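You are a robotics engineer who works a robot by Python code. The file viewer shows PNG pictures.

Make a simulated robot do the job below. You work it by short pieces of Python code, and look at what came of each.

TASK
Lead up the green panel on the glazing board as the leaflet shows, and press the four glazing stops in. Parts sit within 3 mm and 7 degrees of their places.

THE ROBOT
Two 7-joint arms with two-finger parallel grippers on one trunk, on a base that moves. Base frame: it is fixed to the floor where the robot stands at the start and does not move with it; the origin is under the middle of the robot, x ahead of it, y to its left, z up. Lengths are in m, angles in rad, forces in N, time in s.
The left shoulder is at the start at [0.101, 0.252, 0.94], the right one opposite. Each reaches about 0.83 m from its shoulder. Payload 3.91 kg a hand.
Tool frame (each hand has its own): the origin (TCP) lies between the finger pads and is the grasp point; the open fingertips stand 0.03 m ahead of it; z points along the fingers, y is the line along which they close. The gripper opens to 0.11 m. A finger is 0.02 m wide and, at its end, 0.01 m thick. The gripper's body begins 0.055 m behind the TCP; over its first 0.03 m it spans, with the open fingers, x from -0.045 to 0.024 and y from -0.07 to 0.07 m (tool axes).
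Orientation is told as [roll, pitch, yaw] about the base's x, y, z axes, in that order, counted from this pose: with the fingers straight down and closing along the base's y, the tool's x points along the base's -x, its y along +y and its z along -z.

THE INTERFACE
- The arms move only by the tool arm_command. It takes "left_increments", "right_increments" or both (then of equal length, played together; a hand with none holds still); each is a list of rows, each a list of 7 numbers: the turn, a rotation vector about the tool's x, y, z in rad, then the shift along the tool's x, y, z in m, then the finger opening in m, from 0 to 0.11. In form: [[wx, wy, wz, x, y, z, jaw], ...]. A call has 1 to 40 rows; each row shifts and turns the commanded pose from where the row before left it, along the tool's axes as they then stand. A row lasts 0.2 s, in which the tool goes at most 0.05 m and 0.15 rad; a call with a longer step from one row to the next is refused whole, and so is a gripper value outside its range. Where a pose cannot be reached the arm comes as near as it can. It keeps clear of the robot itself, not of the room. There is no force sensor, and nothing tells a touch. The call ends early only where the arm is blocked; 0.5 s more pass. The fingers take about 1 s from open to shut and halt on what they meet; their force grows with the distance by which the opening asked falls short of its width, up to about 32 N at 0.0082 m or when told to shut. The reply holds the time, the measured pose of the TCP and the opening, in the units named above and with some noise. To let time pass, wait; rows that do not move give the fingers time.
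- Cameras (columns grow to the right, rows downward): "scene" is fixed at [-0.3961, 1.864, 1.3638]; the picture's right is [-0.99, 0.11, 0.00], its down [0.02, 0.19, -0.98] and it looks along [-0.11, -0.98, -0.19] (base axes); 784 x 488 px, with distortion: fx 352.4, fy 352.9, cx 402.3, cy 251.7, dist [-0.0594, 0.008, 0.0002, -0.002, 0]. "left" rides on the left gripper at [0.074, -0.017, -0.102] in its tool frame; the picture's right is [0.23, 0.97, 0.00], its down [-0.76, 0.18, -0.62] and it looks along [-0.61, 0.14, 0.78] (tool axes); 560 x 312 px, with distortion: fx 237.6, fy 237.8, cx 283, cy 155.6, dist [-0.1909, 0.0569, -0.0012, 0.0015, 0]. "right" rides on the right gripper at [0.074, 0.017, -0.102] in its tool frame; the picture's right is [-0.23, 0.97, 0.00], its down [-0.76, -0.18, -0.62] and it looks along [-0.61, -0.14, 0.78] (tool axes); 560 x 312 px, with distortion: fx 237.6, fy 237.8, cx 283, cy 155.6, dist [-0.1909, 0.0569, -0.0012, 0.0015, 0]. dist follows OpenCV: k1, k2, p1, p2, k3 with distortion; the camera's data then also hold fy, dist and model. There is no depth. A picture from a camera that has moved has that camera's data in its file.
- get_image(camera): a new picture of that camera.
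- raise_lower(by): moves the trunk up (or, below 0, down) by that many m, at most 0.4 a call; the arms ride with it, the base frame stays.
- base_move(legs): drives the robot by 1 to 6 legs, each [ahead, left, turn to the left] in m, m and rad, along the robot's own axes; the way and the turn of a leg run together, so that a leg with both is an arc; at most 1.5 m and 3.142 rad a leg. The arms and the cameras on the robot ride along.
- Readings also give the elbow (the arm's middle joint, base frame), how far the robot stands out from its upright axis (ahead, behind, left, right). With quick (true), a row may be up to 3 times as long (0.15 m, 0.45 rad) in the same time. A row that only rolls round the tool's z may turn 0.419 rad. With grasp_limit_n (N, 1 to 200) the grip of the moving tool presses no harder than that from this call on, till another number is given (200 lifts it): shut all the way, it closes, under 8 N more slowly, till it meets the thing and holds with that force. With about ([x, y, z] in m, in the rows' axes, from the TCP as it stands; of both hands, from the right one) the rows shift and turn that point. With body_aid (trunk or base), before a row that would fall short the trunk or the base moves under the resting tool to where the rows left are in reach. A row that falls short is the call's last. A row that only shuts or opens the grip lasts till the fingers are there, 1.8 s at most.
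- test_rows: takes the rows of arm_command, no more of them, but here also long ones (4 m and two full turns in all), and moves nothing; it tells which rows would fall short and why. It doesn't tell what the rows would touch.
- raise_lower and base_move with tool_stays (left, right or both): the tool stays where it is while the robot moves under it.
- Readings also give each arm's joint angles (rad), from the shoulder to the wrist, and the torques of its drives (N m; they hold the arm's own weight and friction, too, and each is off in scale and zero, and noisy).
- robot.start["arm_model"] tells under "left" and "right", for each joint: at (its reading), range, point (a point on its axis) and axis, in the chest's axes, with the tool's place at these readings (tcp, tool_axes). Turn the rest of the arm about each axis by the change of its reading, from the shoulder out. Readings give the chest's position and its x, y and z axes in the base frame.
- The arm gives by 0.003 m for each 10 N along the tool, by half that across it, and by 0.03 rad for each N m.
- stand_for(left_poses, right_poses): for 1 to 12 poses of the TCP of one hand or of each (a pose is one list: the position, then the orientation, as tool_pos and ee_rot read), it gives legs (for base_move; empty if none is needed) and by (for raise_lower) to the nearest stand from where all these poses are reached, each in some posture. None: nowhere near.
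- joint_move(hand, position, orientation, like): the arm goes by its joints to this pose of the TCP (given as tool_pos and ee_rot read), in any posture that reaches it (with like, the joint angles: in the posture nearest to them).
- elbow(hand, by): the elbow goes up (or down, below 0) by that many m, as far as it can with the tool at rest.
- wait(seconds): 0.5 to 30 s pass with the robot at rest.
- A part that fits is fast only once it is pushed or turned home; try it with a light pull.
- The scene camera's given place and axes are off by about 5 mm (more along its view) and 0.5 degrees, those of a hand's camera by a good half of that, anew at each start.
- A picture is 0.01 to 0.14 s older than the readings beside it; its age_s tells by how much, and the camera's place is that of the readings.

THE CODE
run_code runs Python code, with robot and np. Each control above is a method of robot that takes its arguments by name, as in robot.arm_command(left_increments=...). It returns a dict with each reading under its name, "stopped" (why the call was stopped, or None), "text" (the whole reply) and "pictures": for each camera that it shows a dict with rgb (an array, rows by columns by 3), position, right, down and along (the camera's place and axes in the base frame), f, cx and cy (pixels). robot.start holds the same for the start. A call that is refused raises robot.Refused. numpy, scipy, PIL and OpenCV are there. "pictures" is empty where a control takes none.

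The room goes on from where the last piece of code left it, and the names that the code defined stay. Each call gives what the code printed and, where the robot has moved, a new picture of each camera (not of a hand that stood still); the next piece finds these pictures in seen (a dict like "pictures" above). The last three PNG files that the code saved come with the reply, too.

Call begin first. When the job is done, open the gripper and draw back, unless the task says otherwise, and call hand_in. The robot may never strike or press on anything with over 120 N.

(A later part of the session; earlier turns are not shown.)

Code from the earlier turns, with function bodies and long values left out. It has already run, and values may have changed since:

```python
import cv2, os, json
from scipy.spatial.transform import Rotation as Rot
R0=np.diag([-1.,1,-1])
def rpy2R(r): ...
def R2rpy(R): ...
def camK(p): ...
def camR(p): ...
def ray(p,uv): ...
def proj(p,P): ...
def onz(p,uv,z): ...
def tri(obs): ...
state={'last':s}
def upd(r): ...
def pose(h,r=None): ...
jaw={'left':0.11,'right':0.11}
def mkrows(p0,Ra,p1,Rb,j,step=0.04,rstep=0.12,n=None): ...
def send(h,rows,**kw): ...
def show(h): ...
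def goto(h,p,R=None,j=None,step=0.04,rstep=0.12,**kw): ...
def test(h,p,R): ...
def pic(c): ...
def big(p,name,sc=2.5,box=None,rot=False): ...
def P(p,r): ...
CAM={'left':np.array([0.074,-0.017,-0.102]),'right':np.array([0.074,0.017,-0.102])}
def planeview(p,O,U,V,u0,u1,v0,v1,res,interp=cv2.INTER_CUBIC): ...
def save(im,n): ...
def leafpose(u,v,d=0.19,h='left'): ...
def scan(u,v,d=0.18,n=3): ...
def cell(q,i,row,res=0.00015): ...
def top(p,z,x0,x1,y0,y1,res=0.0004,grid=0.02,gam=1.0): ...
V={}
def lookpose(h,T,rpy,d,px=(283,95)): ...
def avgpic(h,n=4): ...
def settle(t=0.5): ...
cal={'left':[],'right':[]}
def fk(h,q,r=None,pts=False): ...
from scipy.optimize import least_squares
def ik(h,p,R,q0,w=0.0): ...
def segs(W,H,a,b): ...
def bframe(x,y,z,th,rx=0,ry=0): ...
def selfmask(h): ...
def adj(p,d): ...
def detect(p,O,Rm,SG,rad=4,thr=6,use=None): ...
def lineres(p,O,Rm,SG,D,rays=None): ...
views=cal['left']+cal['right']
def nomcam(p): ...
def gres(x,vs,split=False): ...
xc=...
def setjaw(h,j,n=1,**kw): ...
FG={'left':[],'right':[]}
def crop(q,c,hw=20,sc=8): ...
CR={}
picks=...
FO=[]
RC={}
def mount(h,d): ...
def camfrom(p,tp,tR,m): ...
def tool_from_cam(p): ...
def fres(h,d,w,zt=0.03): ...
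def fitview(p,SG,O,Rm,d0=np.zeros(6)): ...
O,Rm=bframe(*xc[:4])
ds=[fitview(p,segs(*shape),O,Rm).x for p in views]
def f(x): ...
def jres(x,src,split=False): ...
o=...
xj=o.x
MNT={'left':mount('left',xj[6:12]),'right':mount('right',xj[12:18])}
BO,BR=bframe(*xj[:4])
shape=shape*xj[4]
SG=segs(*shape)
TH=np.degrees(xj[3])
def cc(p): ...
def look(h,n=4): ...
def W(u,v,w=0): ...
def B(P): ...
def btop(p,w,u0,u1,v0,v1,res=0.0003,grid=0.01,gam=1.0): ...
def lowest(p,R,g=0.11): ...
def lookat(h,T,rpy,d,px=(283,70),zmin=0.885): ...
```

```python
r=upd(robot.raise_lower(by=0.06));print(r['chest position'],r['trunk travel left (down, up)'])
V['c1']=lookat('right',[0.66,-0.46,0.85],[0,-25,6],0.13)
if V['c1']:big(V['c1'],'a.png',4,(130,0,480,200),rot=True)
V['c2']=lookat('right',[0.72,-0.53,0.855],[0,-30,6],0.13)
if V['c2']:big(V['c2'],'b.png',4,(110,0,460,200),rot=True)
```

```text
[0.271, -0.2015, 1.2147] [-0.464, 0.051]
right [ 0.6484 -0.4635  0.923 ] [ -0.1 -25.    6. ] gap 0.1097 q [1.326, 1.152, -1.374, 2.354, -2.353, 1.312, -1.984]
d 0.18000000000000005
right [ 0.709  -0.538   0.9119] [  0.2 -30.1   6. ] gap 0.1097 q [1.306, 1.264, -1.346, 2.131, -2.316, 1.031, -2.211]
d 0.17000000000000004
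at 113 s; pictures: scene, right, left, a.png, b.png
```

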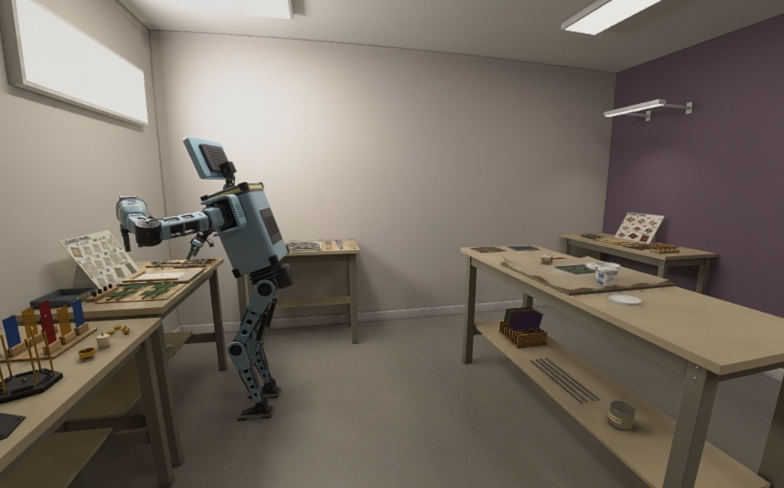

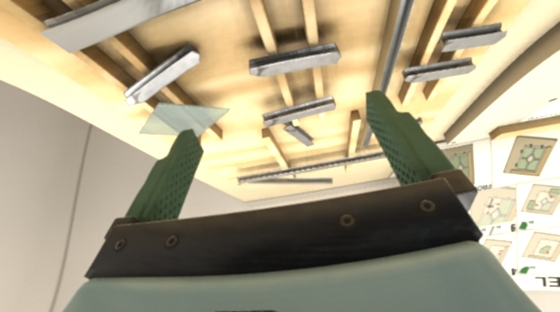

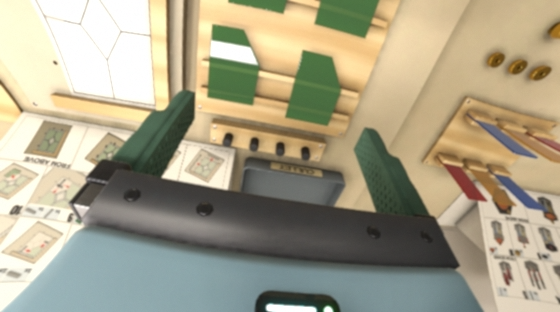

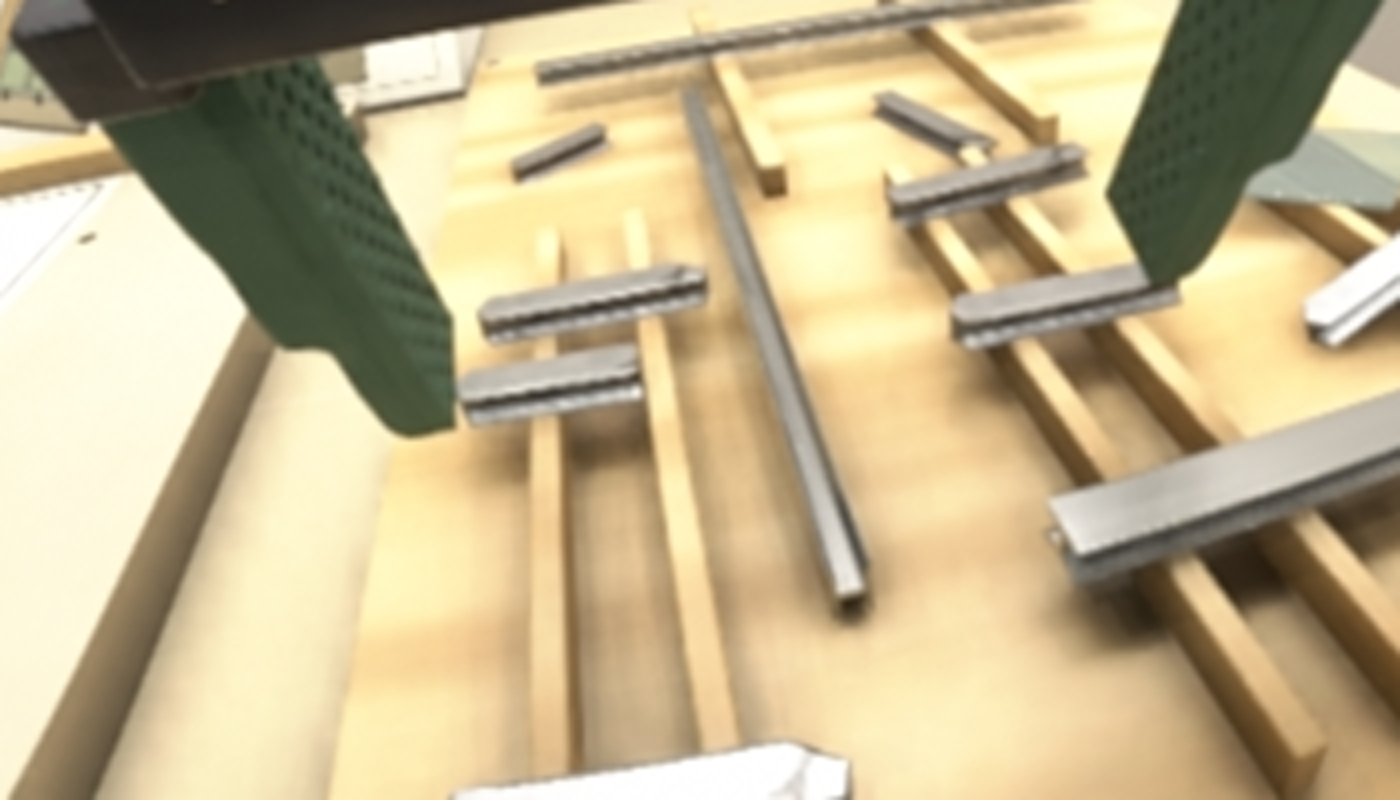

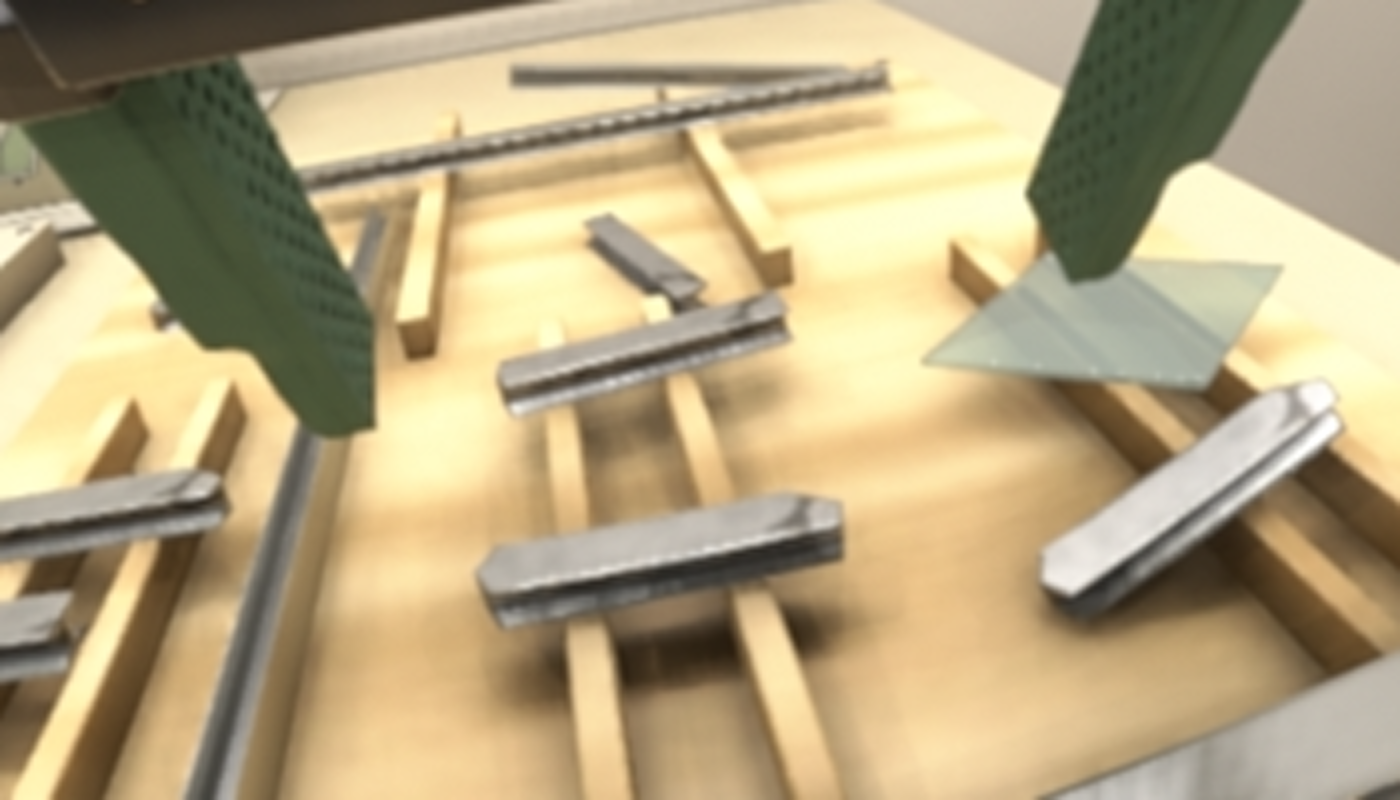

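```python
V['t1']=lookat('right',[0.725,-0.53,0.86],[0,12,6],0.15,px=(283,60))
V['t2']=lookat('right',[0.71,-0.42,0.86],[0,12,6],0.15,px=(283,60))
V['t3']=lookat('right',[0.715,-0.615,0.86],[0,12,6],0.15,px=(283,60))
for k,n,c in(('t1','a.png',(0.725,-0.53)),('t2','b.png',(0.71,-0.42)),('t3','c.png',(0.725,-0.615))):
    save(top(V[k],0.865,c[0]-0.05,c[0]+0.055,c[1]-0.055,c[1]+0.055,0.00011,grid=0.01,gam=1.5),n)
```

```text
right [ 0.7633 -0.5306  0.9206] [ 0.1 12.   6. ] gap 0.1097 q [1.557, 0.799, -1.354, 1.4, -1.695, 1.693, -2.66]
d 0.17500000000000002
right [ 0.749  -0.4222  0.9175] [-0.1 12.   5.9] gap 0.1097 q [1.546, 0.63, -1.365, 1.489, -1.705, 1.705, -2.403]
d 0.17500000000000002
right [ 0.7527 -0.6183  0.9208] [ 0.2 12.   6.1] gap 0.1097 q [1.538, 0.942, -1.33, 1.353, -1.698, 1.681, -2.848]
d 0.17500000000000002
at 119 s; pictures: scene, right, a.png, b.png, c.png
```

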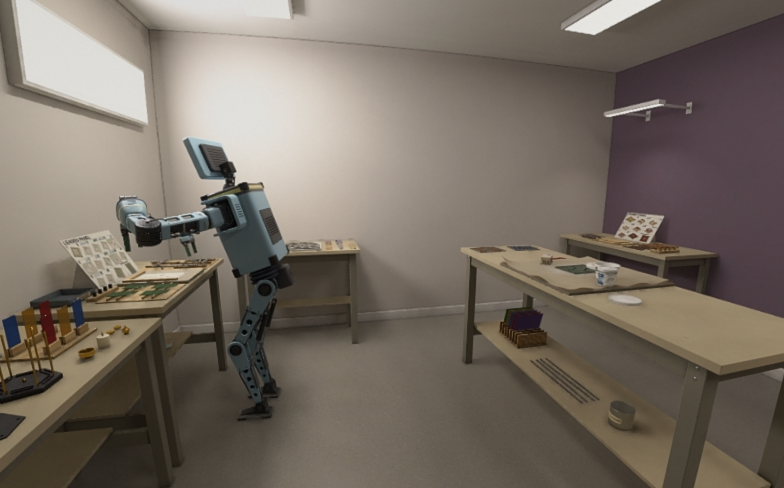

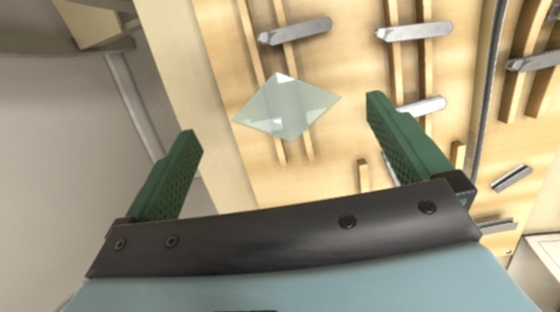

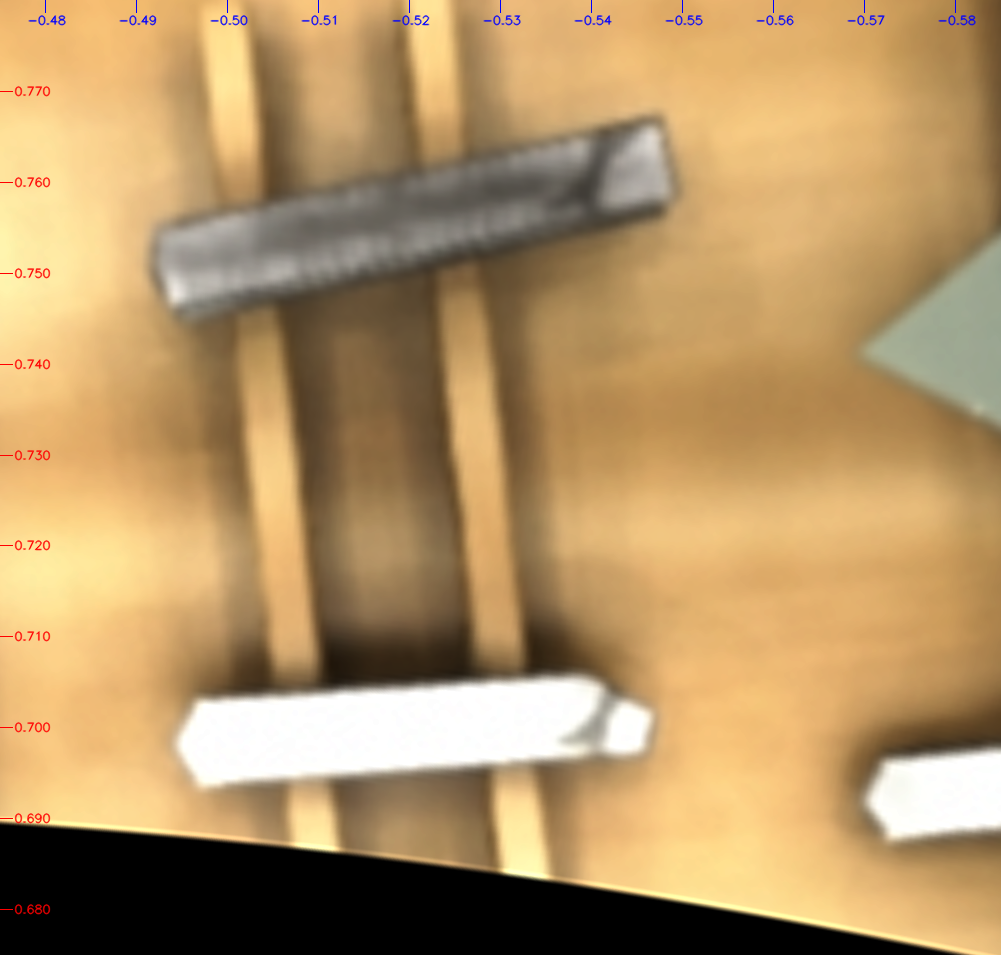

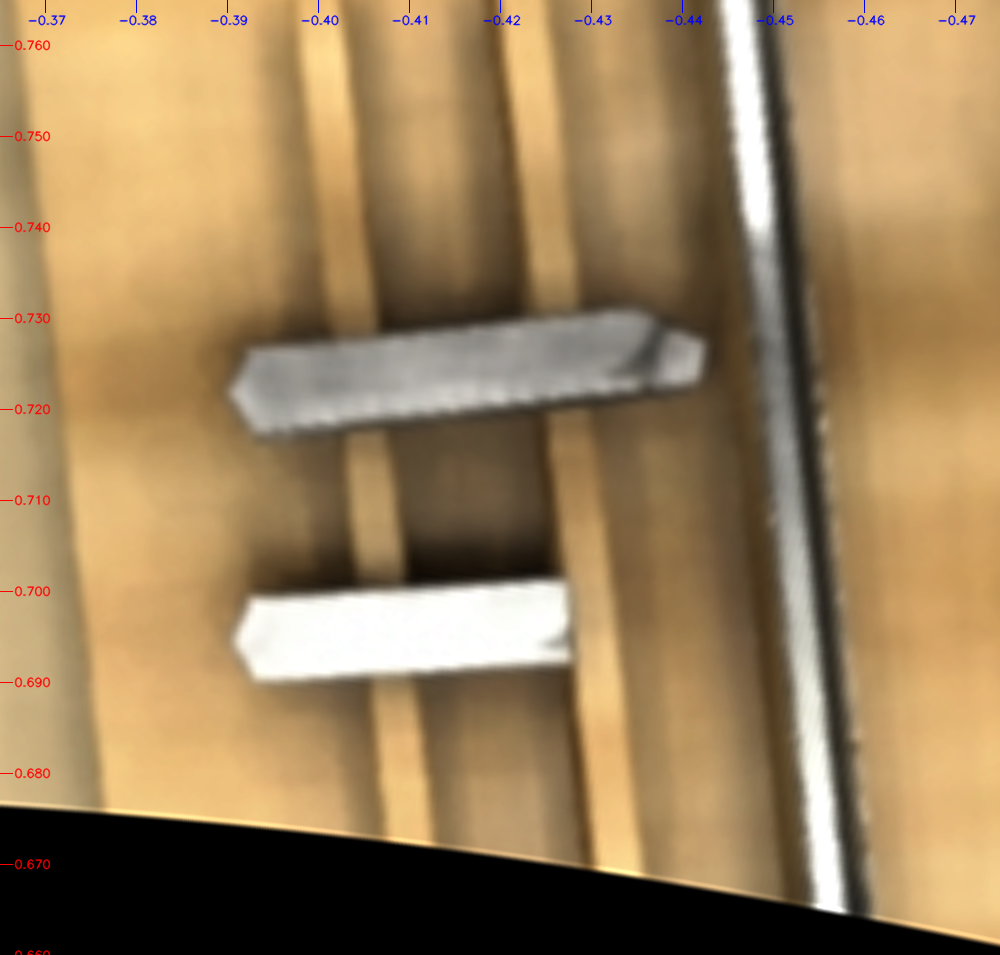

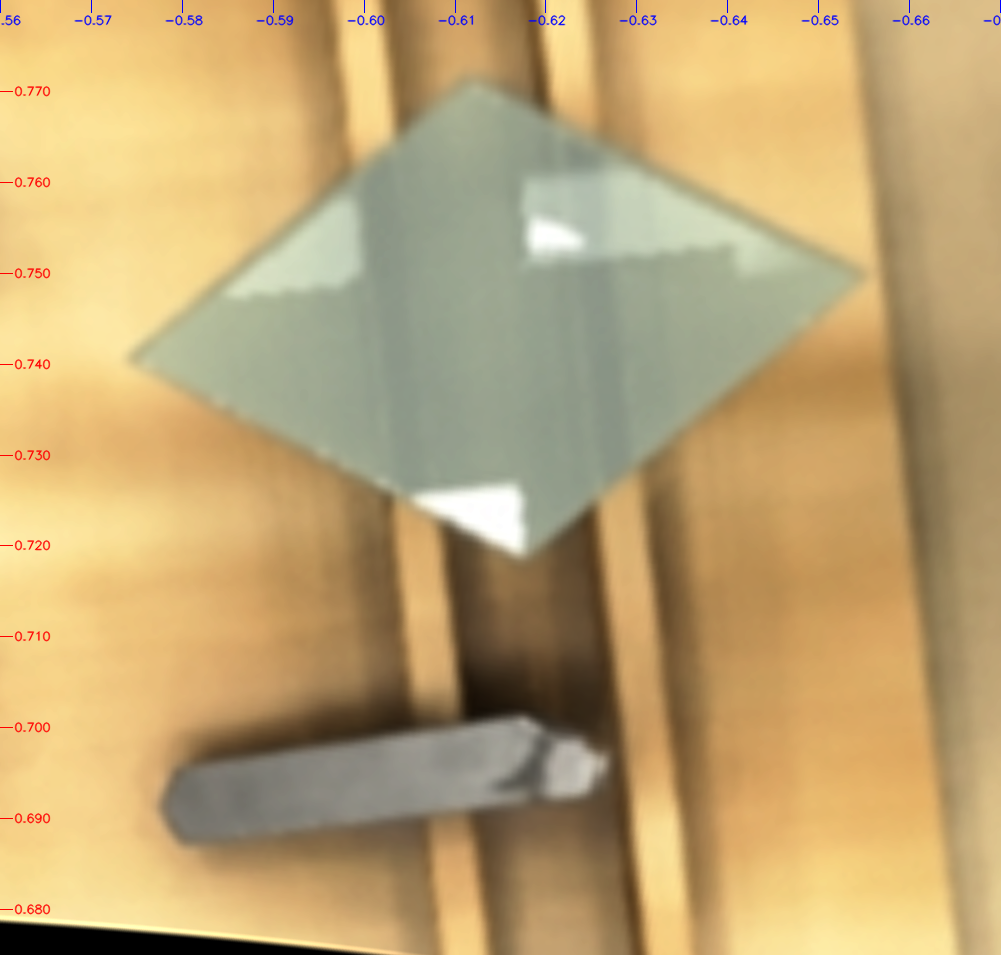

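```python
def Rb(yaw=0,pitch=0,roll=0):
    return Rot.from_euler('z',TH+yaw,degrees=True).as_matrix()@Rot.from_euler('xy',[roll,pitch],degrees=True).as_matrix()@R0
def loc(p,use=None,verbose=False):
    d=np.zeros(6)
    for rad in (3,1.5):
        D=detect(adj(p,d),BO,BR,SG,rad,use=use)
        if len(D)<25: return None
        rc=ray(p,D[:,1:])@camR(p)
        def f(d):
            q=adj(p,d);return np.r_[lineres(q,BO,BR,SG,D,rc@camR(q).T),d[:3]/0.001*0.1,d[3:]/0.002*0.1]
        o=least_squares(f,d,loss='soft_l1',f_scale=0.15,x_scale=0.003);d=o.x
    q=adj(p,d);m=MNT[p['hand']];q['tR']=camR(q)@m[1].T;q['tp']=q['position']-q['tR']@m[0]
    q['nD']=len(D);q['res']=np.median(np.abs(o.fun))
    if verbose:print('loc n',len(D),'res %.3f'%q['res'],'shift mm',((q['tp']-p['tp'])@BR*1000).round(2))
    return q
def tip(q): return B(q['tp']+q['tR']@np.array([0,0,0.03]))*1000
def rel(h,d,rv=(0,0,0),n=None,step=0.02,j=None,**kw):
    # shift d (base frame) and turn rv (base frame) of the commanded pose
    p0,Ra=pose(h)
    if j is not None:jaw[h]=j
    return send(h,mkrows(p0,Ra,p0+np.array(d),Rot.from_rotvec(rv).as_matrix()@Ra,jaw[h],step,0.1,n),**kw)
goto('right',[0.72,-0.45,0.96],Rb())
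goto('right',W(0.0,-0.02,0.06),Rb(),j=0.03)
goto('right',W(0.0,-0.02,0.037),Rb());settle()
for i in range(12):
    q=look('right',2);l=loc(q)
    r=state['last']
    print(i,tip(q).round(2),tip(l).round(2),np.degrees(R2rpy(l['tR'])).round(2),l['nD'],r['right_joint torques'])
    if i>2 and tip(l)[2]>prev-0.35 and tip(l)[2]<3 and tip(l)[2]>pp-0.7: break
    pp=prev if i else 99;prev=tip(l)[2]
    rel('right',[0,0,-0.001]);settle()
rel('right',[0,0,0.005]);settle();q=look('right',2);print(tip(q),tip(loc(q)))
```

```text
right [ 0.7205 -0.4478  0.9596] [-0.3  0.1  6.6] gap 0.1097 q [1.566, 0.846, -1.323, 1.841, -1.777, 1.634, -2.292]
right [ 0.7116 -0.1569  0.9212] [-0.2  0.1  6.4] gap 0.0301 q [1.564, 0.072, -1.44, 1.421, -1.906, 1.627, -1.932]
right [ 0.7101 -0.158   0.8961] [0.5 0.1 6.5] gap 0.0301 q [1.529, 0.075, -1.466, 1.401, -1.936, 1.576, -1.944]
0 [  0.68 -19.95   7.54] [  0.8  -19.89   9.39] [0.38 0.01 6.44] 83 [27.78, -0.87, 7.85, 2.32, 0.03, -0.01, 0.01]
1 [  0.9  -19.33   6.63] [  1.   -18.97   8.41] [0.38 0.02 6.43] 82 [27.52, -1.53, 7.84, 2.34, 0.06, -0.03, 0.02]
2 [ -0.31 -19.72   5.63] [  0.68 -19.5    7.  ] [ 0.35 -0.01  6.44] 82 [27.37, -1.52, 7.79, 2.26, 0.03, -0.02, 0.02]
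3 [  1.02 -20.43   4.12] [  0.6  -19.56   6.05] [0.38 0.01 6.43] 81 [27.55, -1.38, 7.83, 2.34, 0.03, -0.02, 0.01]
4 [  0.32 -19.26   3.08] [  0.56 -19.58   5.02] [ 0.36 -0.02  6.44] 80 [27.44, -1.42, 7.76, 2.31, 0.04, -0.03, 0.01]
5 [  0.43 -19.1    2.23] [  0.74 -18.66   4.02] [ 0.37 -0.02  6.44] 79 [27.4, -1.33, 7.73, 2.4, 0.03, -0.03, 0.03]
6 [  0.77 -18.19   0.23] [  0.68 -18.71   2.06] [ 0.38 -0.02  6.45] 80 [27.56, -1.43, 7.82, 2.33, 0.05, -0.04, 0.02]
7 [  0.14 -18.71  -0.52] [  0.76 -18.69   1.19] [ 0.35 -0.02  6.44] 81 [27.32, -1.65, 7.64, 2.36, 0.09, -0.09, 0.02]
8 [  0.03 -18.7   -0.52] [  0.69 -18.72   1.18] [ 0.35 -0.03  6.45] 81 [27.16, -1.31, 7.67, 2.31, 0.09, -0.08, 0.03]
9 [ -0.32 -18.24   0.1 ] [  0.64 -18.8    1.11] [ 0.22 -0.16  6.49] 80 [24.01, -1.78, 6.07, 2.26, 0.56, -0.03, 0.06]
[  0.4165 -19.1345   2.6981] [  1.0405 -19.1737   4.0996]
at 134 s; pictures: scene, right
```

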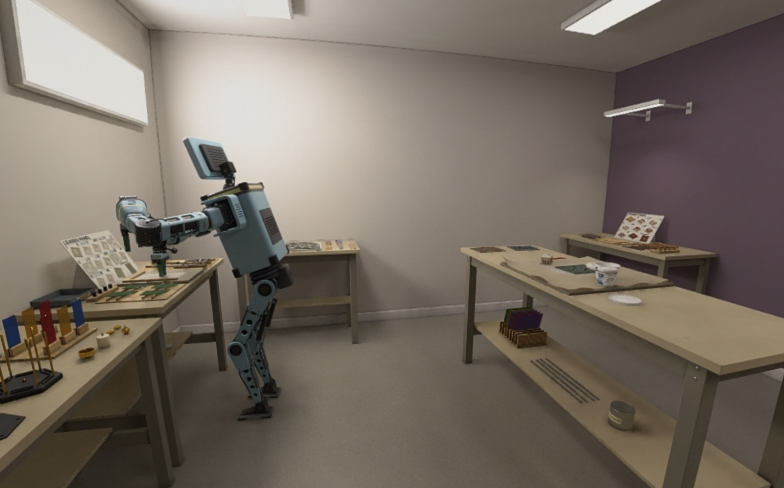

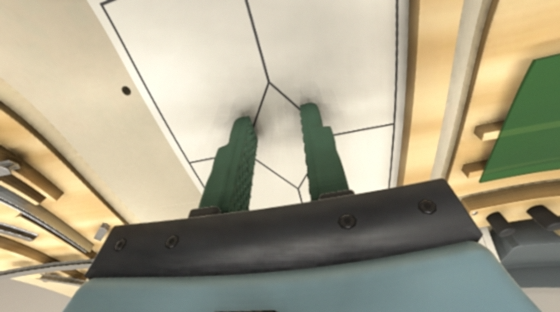

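```python
cal2={'left':[],'right':[]}
def series(h):
    for u,v,w in [(0,-0.04,0.04),(0.02,0.0,0.045),(-0.01,-0.02,0.08),(0,-0.03,0.13),(0.0,-0.04,0.18),(0.06,-0.02,0.16),(-0.06,-0.02,0.12),(0,-0.06,0.05)]:
        goto0(h,W(u,v,w),Rb());settle();cal2[h].append(avgpic(h,3))
def goto0(h,p,R=None,j=None,step=0.04,rstep=0.12,**kw):
    p0,Ra=pose(h)
    if R is None:R=Ra
    if j is not None: jaw[h]=j
    r=send(h,mkrows(p0,Ra,np.array(p,float),R,jaw[h],step,rstep),**kw)
    if 'short' in r['text'] or 'reach' in r['text']: print([l for l in r['text'].split('\n') if 'reach' in l or 'short' in l])
    return r
rel('right',[0,0,0.01]);setjaw('right',0.11)
series('right')
goto0('right',W(0,-0.02,0.12));goto0('right',[0.70,-0.47,1.0],Rb())
goto0('left',W(0,-0.02,0.15),Rb())
series('left')
setjaw('left',0.03)
goto0('left',W(0.0,-0.02,0.04),Rb());goto0('left',W(0.0,-0.02,0.035),Rb());settle()
t0=None
for i in range(12):
    q=look('left',2);l=loc(q);r=state['last'];tq=np.array(r['left_joint torques'])
    print(i,tip(q).round(2),tip(l).round(2),np.degrees(R2rpy(l['tR'])).round(2),l['nD'],tq)
    if t0 is None:t0=tq
    if t0[0]-tq[0]>1.5:break
    rel('left',[0,0,-0.001]);settle()
rel('left',[0,0,0.03]);
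```

```text
0 [ -1.64 -19.13   5.47] [ -1.43 -19.68   6.77] [ 0.09 -0.04  6.49] 79 [17.63 -0.94  9.61  2.04 -0.16 -0.04 -0.09]
1 [ -1.81 -19.88   4.51] [ -1.48 -19.68   5.28] [ 0.09 -0.    6.51] 80 [18.13 -1.46  9.94  2.24 -0.21  0.01 -0.08]
2 [ -1.56 -20.     2.59] [ -1.41 -19.72   4.27] [ 0.11 -0.01  6.5 ] 79 [18.05 -1.69  9.86  2.6  -0.17  0.   -0.11]
3 [ -0.79 -18.35   0.95] [ -0.8  -19.2    2.86] [ 0.11 -0.02  6.5 ] 80 [17.59 -0.83 10.05  2.36 -0.22 -0.05 -0.06]
4 [ -0.9  -18.34   0.95] [ -0.87 -19.13   2.9 ] [ 0.11 -0.02  6.52] 78 [17.77 -0.81 10.16  2.35 -0.23  0.04 -0.1 ]
5 [ -0.57 -18.36  -0.5 ] [ -0.89 -19.08   1.27] [ 0.08 -0.04  6.52] 76 [17.18 -0.7   9.39  2.55 -0.15  0.05 -0.09]
6 [ -0.42 -18.4   -0.51] [ -0.71 -19.08   1.25] [ 0.05 -0.04  6.52] 78 [15.62 -1.53  9.04  2.27 -0.08  0.43 -0.12]
at 172 s; pictures: scene, right, left
```

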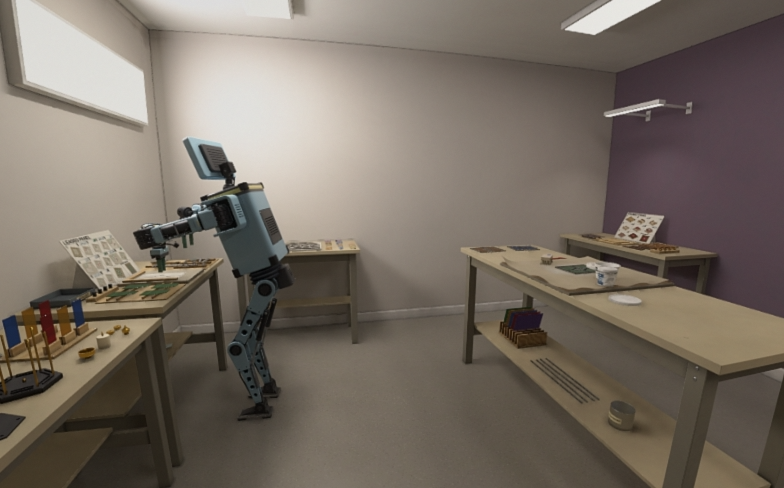

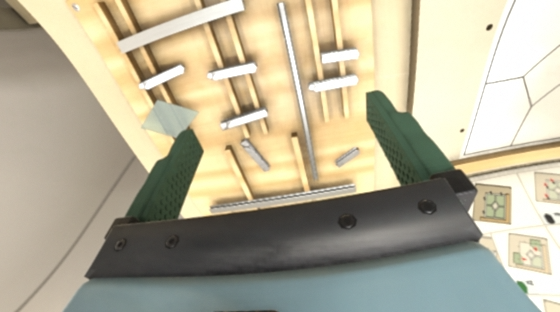

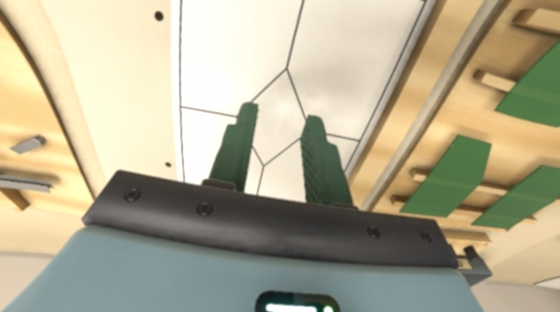

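```python
views0=list(views)
for p in views0: p['bc']=(p['bc'][0]*xj[4],p['bc'][1])
new=[]
for h in('left','right'):
    for p in cal2[h]:
        q=cc(p);l=loc(q)
        p['bc']=(B(l['position']),BR.T@camR(l));new.append(p)
        print(h,tip(q).round(1),(tip(l)-tip(q)).round(2),np.degrees(Rot.from_matrix(l['tR']@q['tR'].T).as_rotvec()).round(2),l['nD'],round(l['res'],3))
views=views0+new
x1=xj.copy();x1[4]=1
for src in('tool','cam','avg'):
    o=least_squares(jres,x1,args=(src,),x_scale=0.003)
    print(src,o.x[:6],o.x[6:12],o.x[12:18],o.cost)
    E=jres(o.x,src,True);print(E.std(0),E[:18].mean(0),E[18:].mean(0))
```

```text
left [  4.  -38.6   8.5] [-0.85 -0.29  1.68] [-0.06  0.01  0.02] 125 0.039
left [19.4  0.5 15.6] [-1.07 -0.08  1.34] [-0.01 -0.03  0.1 ] 132 0.037
left [ -8.8 -16.   52.3] [-0.05 -0.53  1.4 ] [-0.05  0.05  0.1 ] 152 0.04
left [ -2.2 -32.   99. ] [ 0.16 -0.45 -0.18] [-0.08  0.04  0.03] 184 0.033
left [  1.4 -38.6 151. ] [ 0.02  0.13 -1.36] [-0.15  0.    0.09] 187 0.037
left [ 58.3 -17.9 130.4] [-1.51 -1.22 -0.7 ] [-0.12 -0.08  0.01] 168 0.027
left [-60.5 -21.1  90.2] [ 1.74 -0.46 -0.62] [-0.11  0.07  0.12] 167 0.037
left [  1.2 -60.2  18.8] [-0.15  1.01  1.85] [0.   0.06 0.03] 138 0.035
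right [ -1.7 -39.5   8. ] [0.76 0.31 1.31] [ 0.03 -0.04  0.04] 130 0.036
right [19.1 -1.4 17.6] [ 0.08 -0.54  1.06] [ 0.05 -0.01  0.1 ] 126 0.027
right [ -8.6 -17.3  52.2] [ 0.88 -1.07  0.81] [0.03 0.13 0.05] 167 0.033
right [ -1.8 -32.6  98.2] [-0.14  0.73  0.36] [ 0.05 -0.02  0.01] 214 0.041
right [ -1.8 -38.3 146.9] [-0.12 -0.64 -0.6 ] [ 0.09 -0.1  -0.  ] 214 0.036
right [ 61.  -22.2 131.4] [-1.05 -0.27 -0.08] [0.04 0.08 0.01] 175 0.03
right [-62.5 -18.   88.4] [ 1.97 -0.21  0.33] [ 0.   -0.01  0.05] 204 0.038
right [  1.7 -61.8  22.6] [-0.71  0.69  0.81] [0.03 0.02 0.04] 144 0.031
tool [ 0.7305 -0.1548  0.8564  0.1108  1.0093  0.0094] [ 0.0015  0.0022  0.0007  0.0014 -0.0049 -0.0005] [-0.0005  0.0035  0.0055 -0.0055  0.0029 -0.0007] 76.22626102618247
[0.7253 0.8083 0.6613 0.4137 0.4528 0.3883] [-0.1957  0.0385  0.0304  0.2758 -0.1452  0.1123] [ 0.2202 -0.0433 -0.0341  0.0777 -0.0541 -0.1477]
cam [ 0.7309 -0.1542  0.858   0.1104  1.0047  0.0094] [ 0.0015  0.0022  0.0008  0.0011 -0.0046 -0.0001] [-0.0005  0.0036  0.0054 -0.0057  0.0022 -0.0007] 75.5397900948013
[0.7241 0.7581 0.7897 0.3491 0.3835 0.3614] [-0.1699 -0.0675  0.1838  0.1804 -0.0701  0.1471] [ 0.1912  0.0759 -0.2068  0.0617 -0.0399 -0.1767]
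avg [ 0.7307 -0.1545  0.8572  0.1106  1.007   0.0094] [ 0.0015  0.0022  0.0008  0.0012 -0.0048 -0.0003] [-0.0005  0.0035  0.0055 -0.0056  0.0025 -0.0007] 64.88796925721269
[0.6283 0.6713 0.5615 0.3183 0.3755 0.2976] [-0.1828 -0.0145  0.1071  0.2281 -0.1076  0.1297] [ 0.2057  0.0163 -0.1205  0.0697 -0.047  -0.1622]
at 172 s; pictures: none, as the robot has not moved
```

```python
def fres2(h,d,w,zt,g0):
    q=camfrom(cal[h][0],np.zeros(3),np.eye(3),mount(h,d))
    return np.concatenate([proj(q,[sx*w,sg*(g/2+g0),zt])[0]-uv for hh,sg,sx,g,uv in FO if hh==h])
def jres2(x,src):
    return np.r_[np.ravel(jres(x,src,True))/np.tile([.6,.6,.6,.33,.33,.33],len(views)),fres2('left',x[6:12],x[5],x[18],x[19])/0.4,fres2('right',x[12:18],x[5],x[18],x[19])/0.4]
o=least_squares(jres2,np.r_[x1,0.03,0],args=('avg',),x_scale=0.003)
print(o.x[:6],o.x[6:12],o.x[12:18],o.x[18:],o.cost)
print('sd',np.sqrt(np.diag(np.linalg.inv(o.jac.T@o.jac))))
E=jres(o.x,'avg',True);print(E.std(0),E[:18].mean(0),E[18:].mean(0));print(shape*o.x[4])
print(np.std(fres2('left',o.x[6:12],o.x[5],o.x[18],o.x[19])),np.std(fres2('right',o.x[12:18],o.x[5],o.x[18],o.x[19])))
xk=o.x
for h,d in(('left',xk[6:12]),('right',xk[12:18])):
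    old=MNT[h][0][2];hc=(0.03-old+0.0012)*xk[4]
    print(h,'tip z from touch',hc+mount(h,d)[0][2],'reading tip at touch',0.8588-0.00045+0.03-xk[2])
```

```text
[ 0.7301 -0.1545  0.8593  0.1108  1.0176  0.0097] [ 0.0034  0.0019 -0.0037  0.0013 -0.0046 -0.0006] [ 0.0014  0.004   0.001  -0.0056  0.0026 -0.0008] [0.0288 0.0011] 96.97949773234679
sd [0.0002 0.0001 0.0006 0.0008 0.0018 0.0001 0.0002 0.0001 0.0007 0.0002 0.0005 0.0007 0.0002 0.0001 0.0007 0.0002 0.0005 0.0007 0.0007 0.0001]
[0.4776 0.5076 0.3709 0.3222 0.3778 0.2965] [-0.0769 -0.0104 -0.052   0.2116 -0.1005  0.1372] [ 0.0865  0.0117  0.0585  0.044  -0.0391 -0.1594]
[0.075  0.1119 0.03   0.0459]
0.2418884581730686 0.29175197069850284
left tip z from touch 0.028921615395525888 reading tip at touch 0.029034801956586143
right tip z from touch 0.028915875181290643 reading tip at touch 0.029034801956586143
at 172 s; pictures: none, as the robot has not moved
```

```python
MNT={'left':mount('left',xk[6:12]),'right':mount('right',xk[12:18])}
BO,BR=bframe(*xk[:4]);shape=np.array([0.075,0.112,0.03,0.046]);SG=segs(*shape);TH=np.degrees(xk[3]);ZT=0.029
def tip(q): return B(q['tp']+q['tR']@np.array([0,0,ZT]))*1000
def recc(q):
    return camfrom(q,q['tp'],q['tR'],MNT[q['hand']])
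for k in ('c1','c2','t1','t2','t3'): V[k]=recc(V[k])
setjaw('left',0.11)
goto0('left',W(0,-0.03,0.13),Rb())
goto0('left',W(-0.24,-0.10,0.16),Rb(0,12));settle();V['g1']=look('left')
goto0('left',W(-0.24,0.04,0.16),Rb(0,12));settle();V['g2']=look('left')
goto0('left',W(-0.27,0.11,0.09),Rb(0,-10));settle();V['g3']=look('left')
save(btop(V['g1'],0.0,-0.38,-0.1,-0.2,0.1,0.0003,0.02),'a.png')
save(btop(V['g2'],0.0,-0.38,-0.1,-0.06,0.2,0.0003,0.02),'b.png')
big(V['g3'],'c.png',5,(170,20,420,190),rot=True)
```

```text
at 179 s; pictures: scene, left, a.png, b.png, c.png
```

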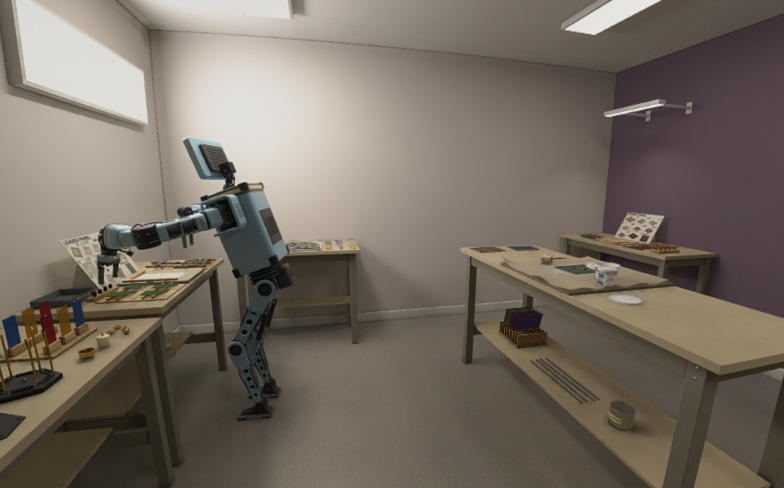

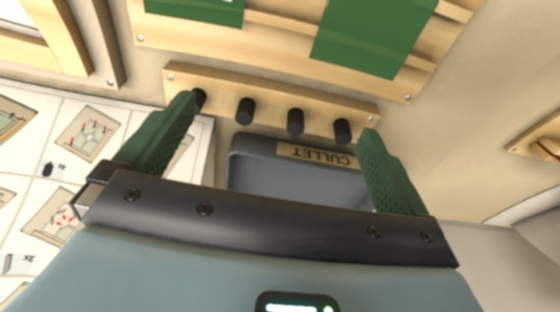

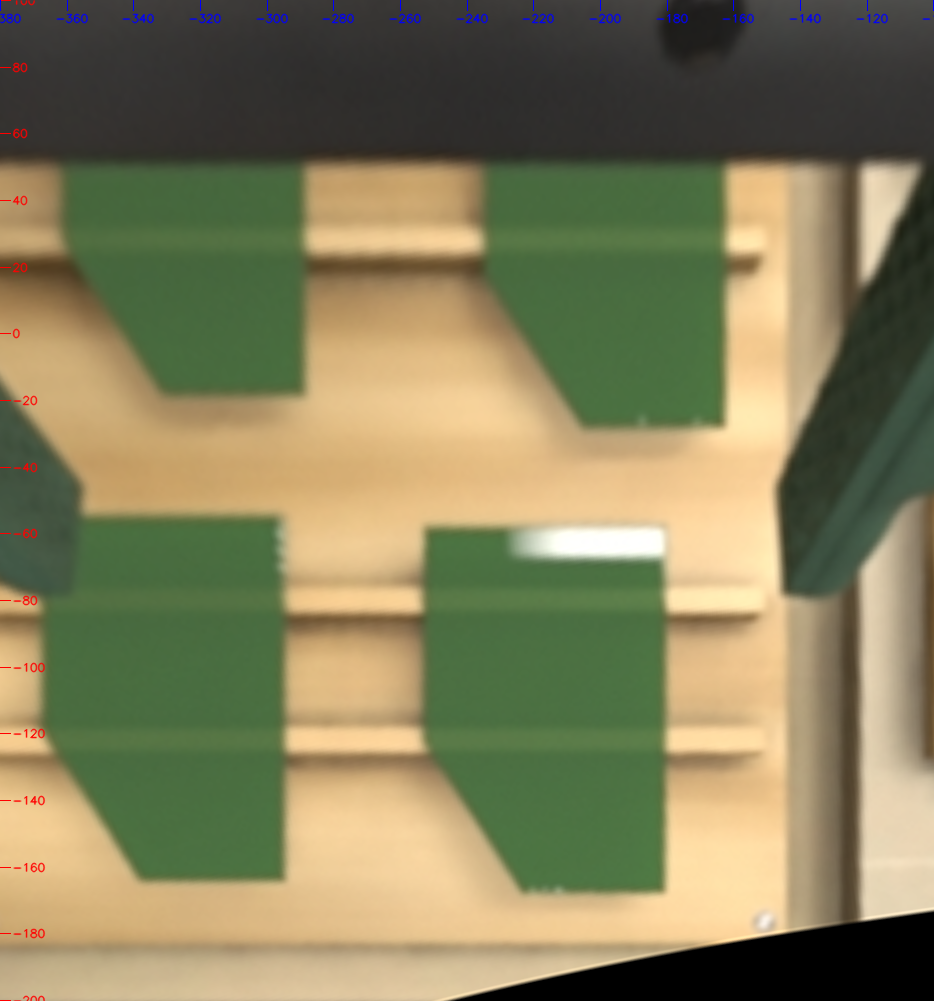

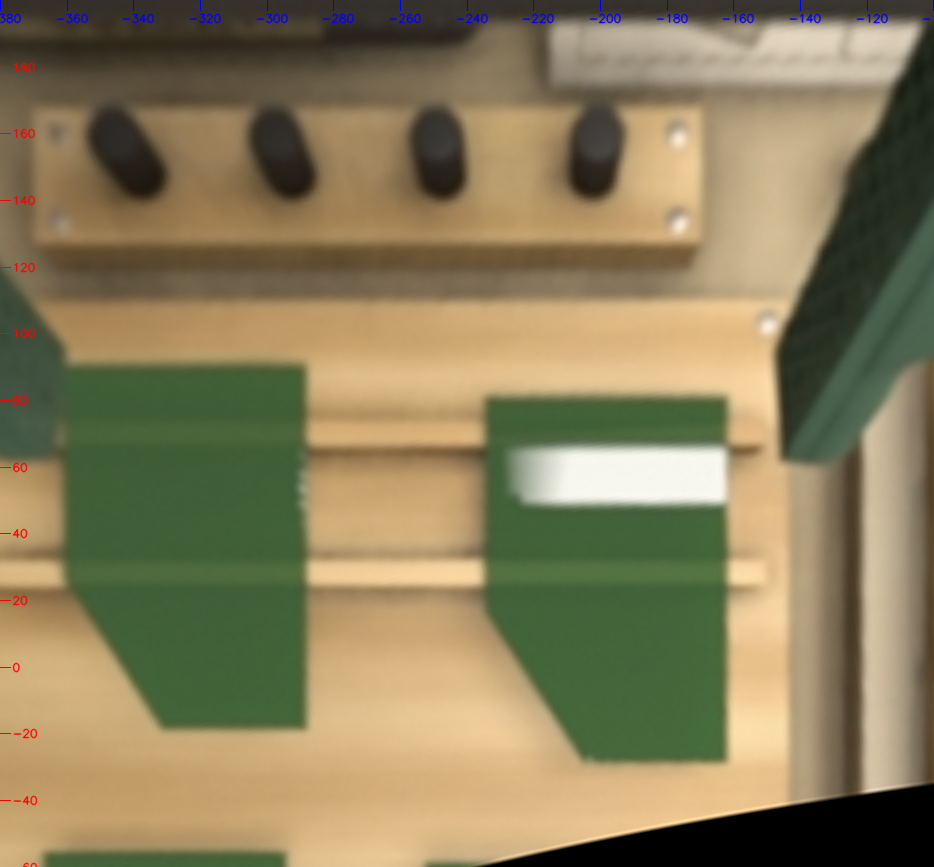

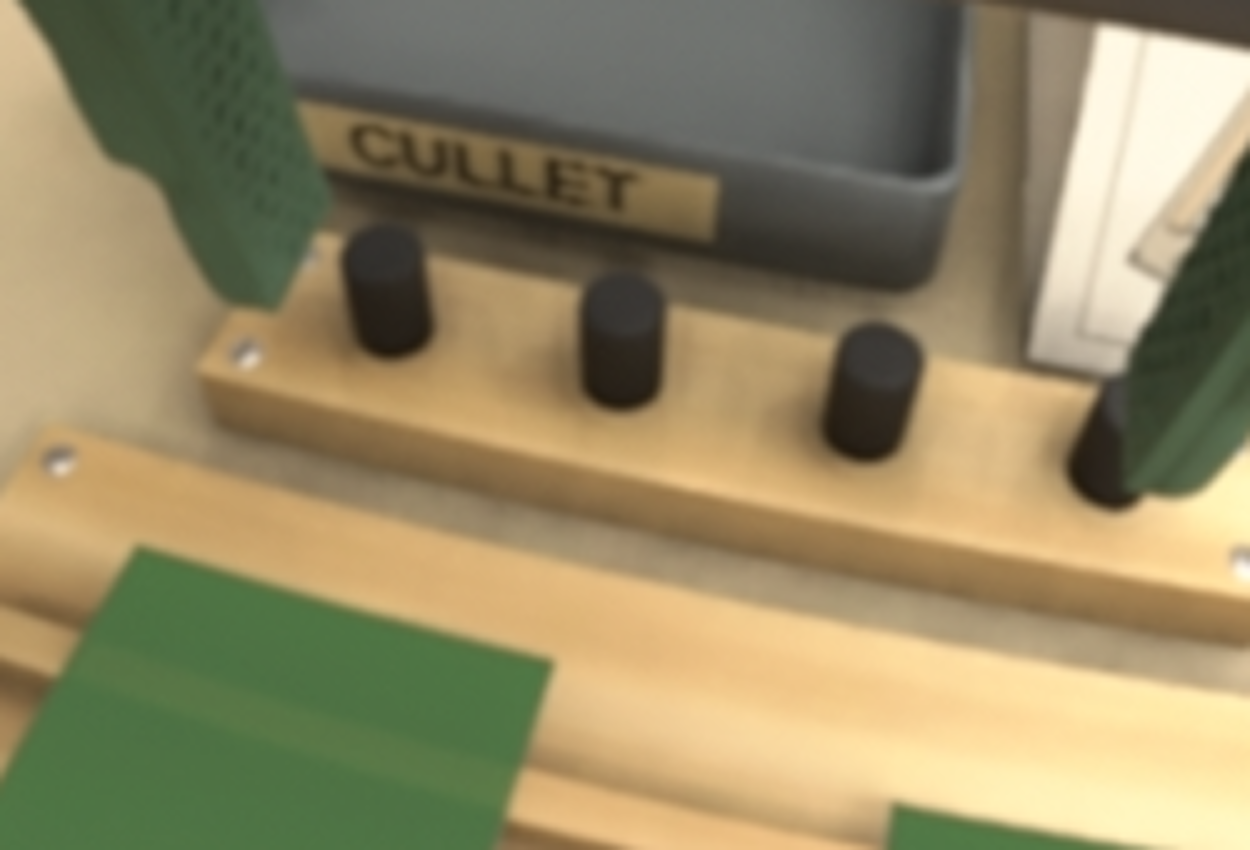

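```python
goto0('left',W(-0.27,-0.02,0.17),Rb())
goto0('right',W(0.36,0.10,0.14),Rb(0,0));settle();V['f1']=look('right')
print(test('right',W(0.33,0.14,0.13),Rb(-90,0)))
goto0('right',W(0.33,0.15,0.15),Rb(-90,0));settle();V['f2']=look('right')
save(btop(V['f1'],0.004,0.22,0.52,0.02,0.22,0.00025,0.02),'a.png')
save(btop(V['f2'],0.004,0.22,0.52,0.02,0.22,0.00025,0.02),'b.png')
show('right')
```

```text
every row is in reach
right [ 0.9153 -0.4664  1.0095] [ -0.2   0.1 -83.9] gap 0.1099 q [1.794, 0.318, -1.309, 0.635, -1.812, 1.639, -1.377]
at 186 s; pictures: scene, right, left, a.png, b.png
```

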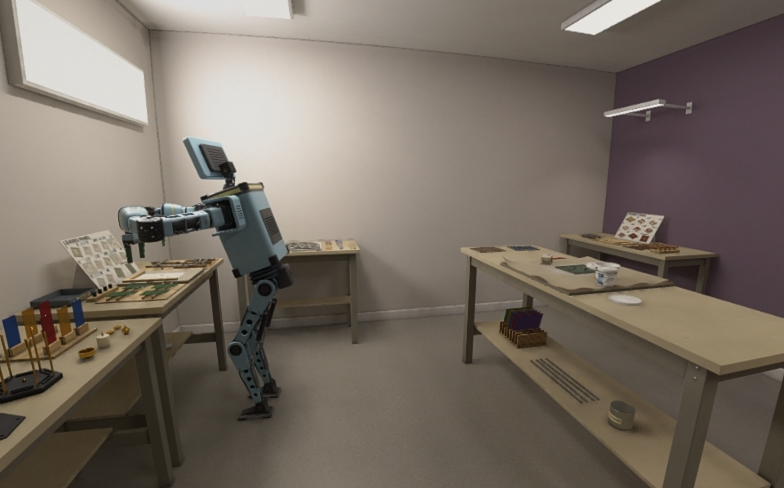

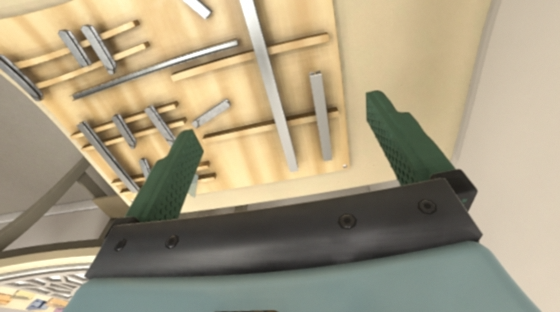

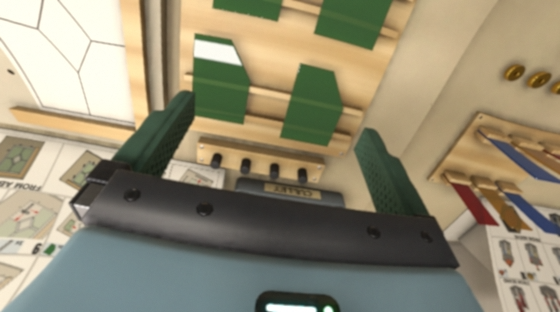

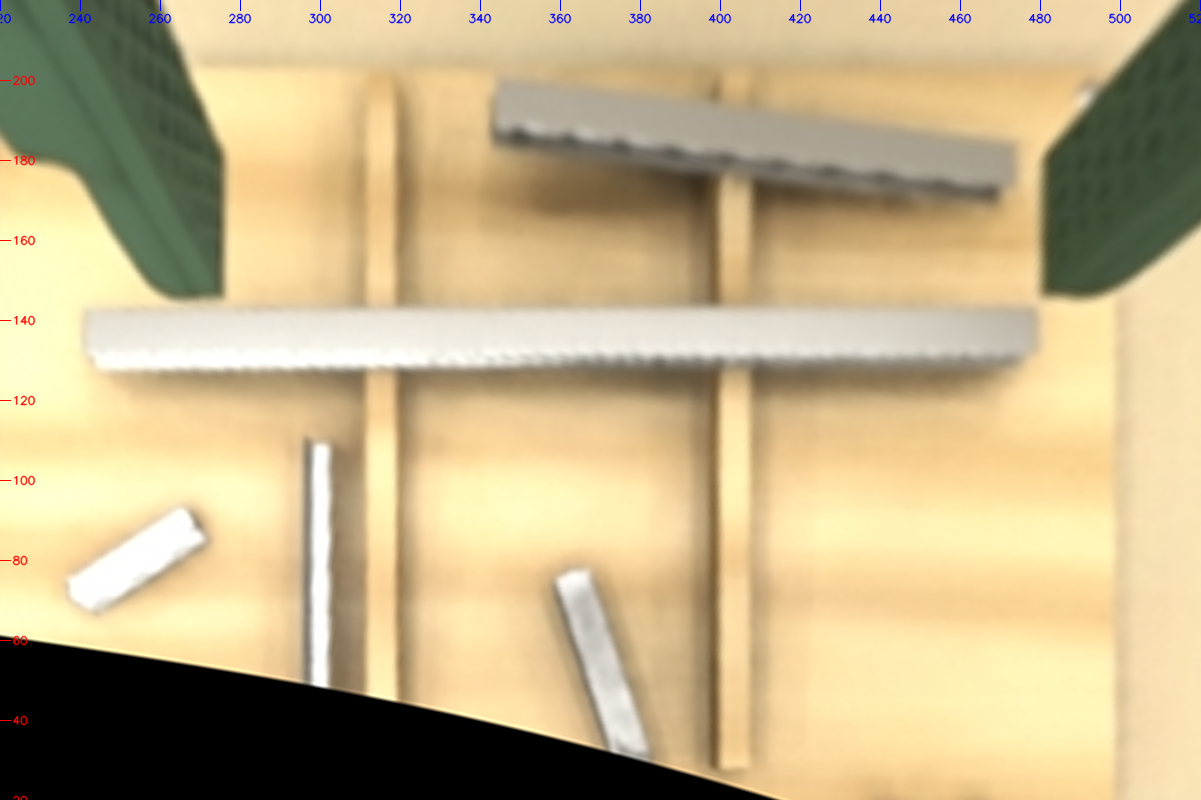

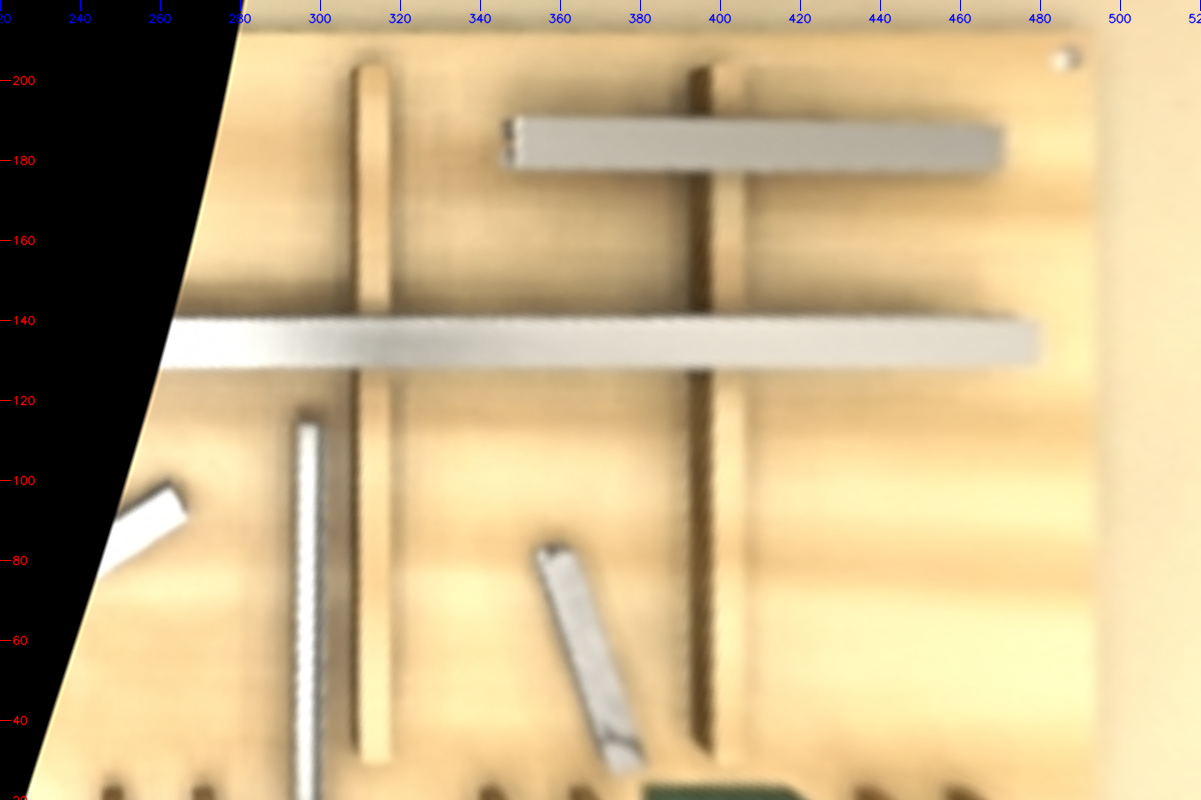

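```python
def tri2(*obs):
    X,e=tri([(p,proj(p,W(u/1000,v/1000,w/1000))[0]) for p,w,u,v in obs])
    return (B(X)*1000).round(1),[x.tolist() for x in e]
f1,f2=V['f1'],V['f2']
print('B far right top',tri2((f1,4,479.5,142.8),(f2,4,480,140.8)))
print('A far left top',tri2((f1,4,344.5,200),(f2,4,350,191)))
print('A far right top',tri2((f1,4,474,184),(f2,4,471,189)))
print('screw',tri2((f1,4,492,197),(f2,4,486,205)))
print('rail end',tri2((f1,4,316,201),(f2,4,313.5,204)))
print('C end',tri2((f1,4,300.3,109.5),(f2,4,297,114.5)))
print('F end',tri2((f1,4,363,77),(f2,4,358,82)))
print('E end',tri2((f1,4,266.5,93),(f2,4,262.5,98)))
goto0('right',W(0.36,0.1345,0.075),Rb(-90,0),j=0.04);settle();V['f3']=look('right')
big(V['f3'],'a.png',4,(130,0,430,200),rot=True)
print(tip(V['f3']))
save(btop(V['f3'],0.006,0.28,0.50,0.08,0.22,0.0002,0.01),'b.png')
```

```text
B far right top (array([477.6, 141.2,   6.9]), [[0.1, -0.1], [0.1, 0.1]])
A far left top (array([344.4, 189.8,  18. ]), [[-0.1, 0.1], [-0.1, -0.2]])
A far right top (array([478.7, 189.7,  -4.6]), [[0.1, -0.1], [0.1, 0.1]])
screw (array([500.8, 207.3, -10.9]), [[0.3, -0.4], [0.2, 0.4]])
rail end (array([315.1, 204.9,  -1.6]), [[0.2, -0.2], [0.2, 0.3]])
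C end (array([298.6, 112.6,  -4.8]), [[0.2, -0.1], [0.1, 0.1]])
F end (array([363.1,  78.7,  -6.1]), [[0.7, -0.7], [0.6, 0.6]])
E end (array([263.2,  95.5,  -5.3]), [[0.4, -0.3], [0.4, 0.3]])
[360.1286 135.1827  46.9954]
at 188 s; pictures: scene, right, a.png, b.png
```

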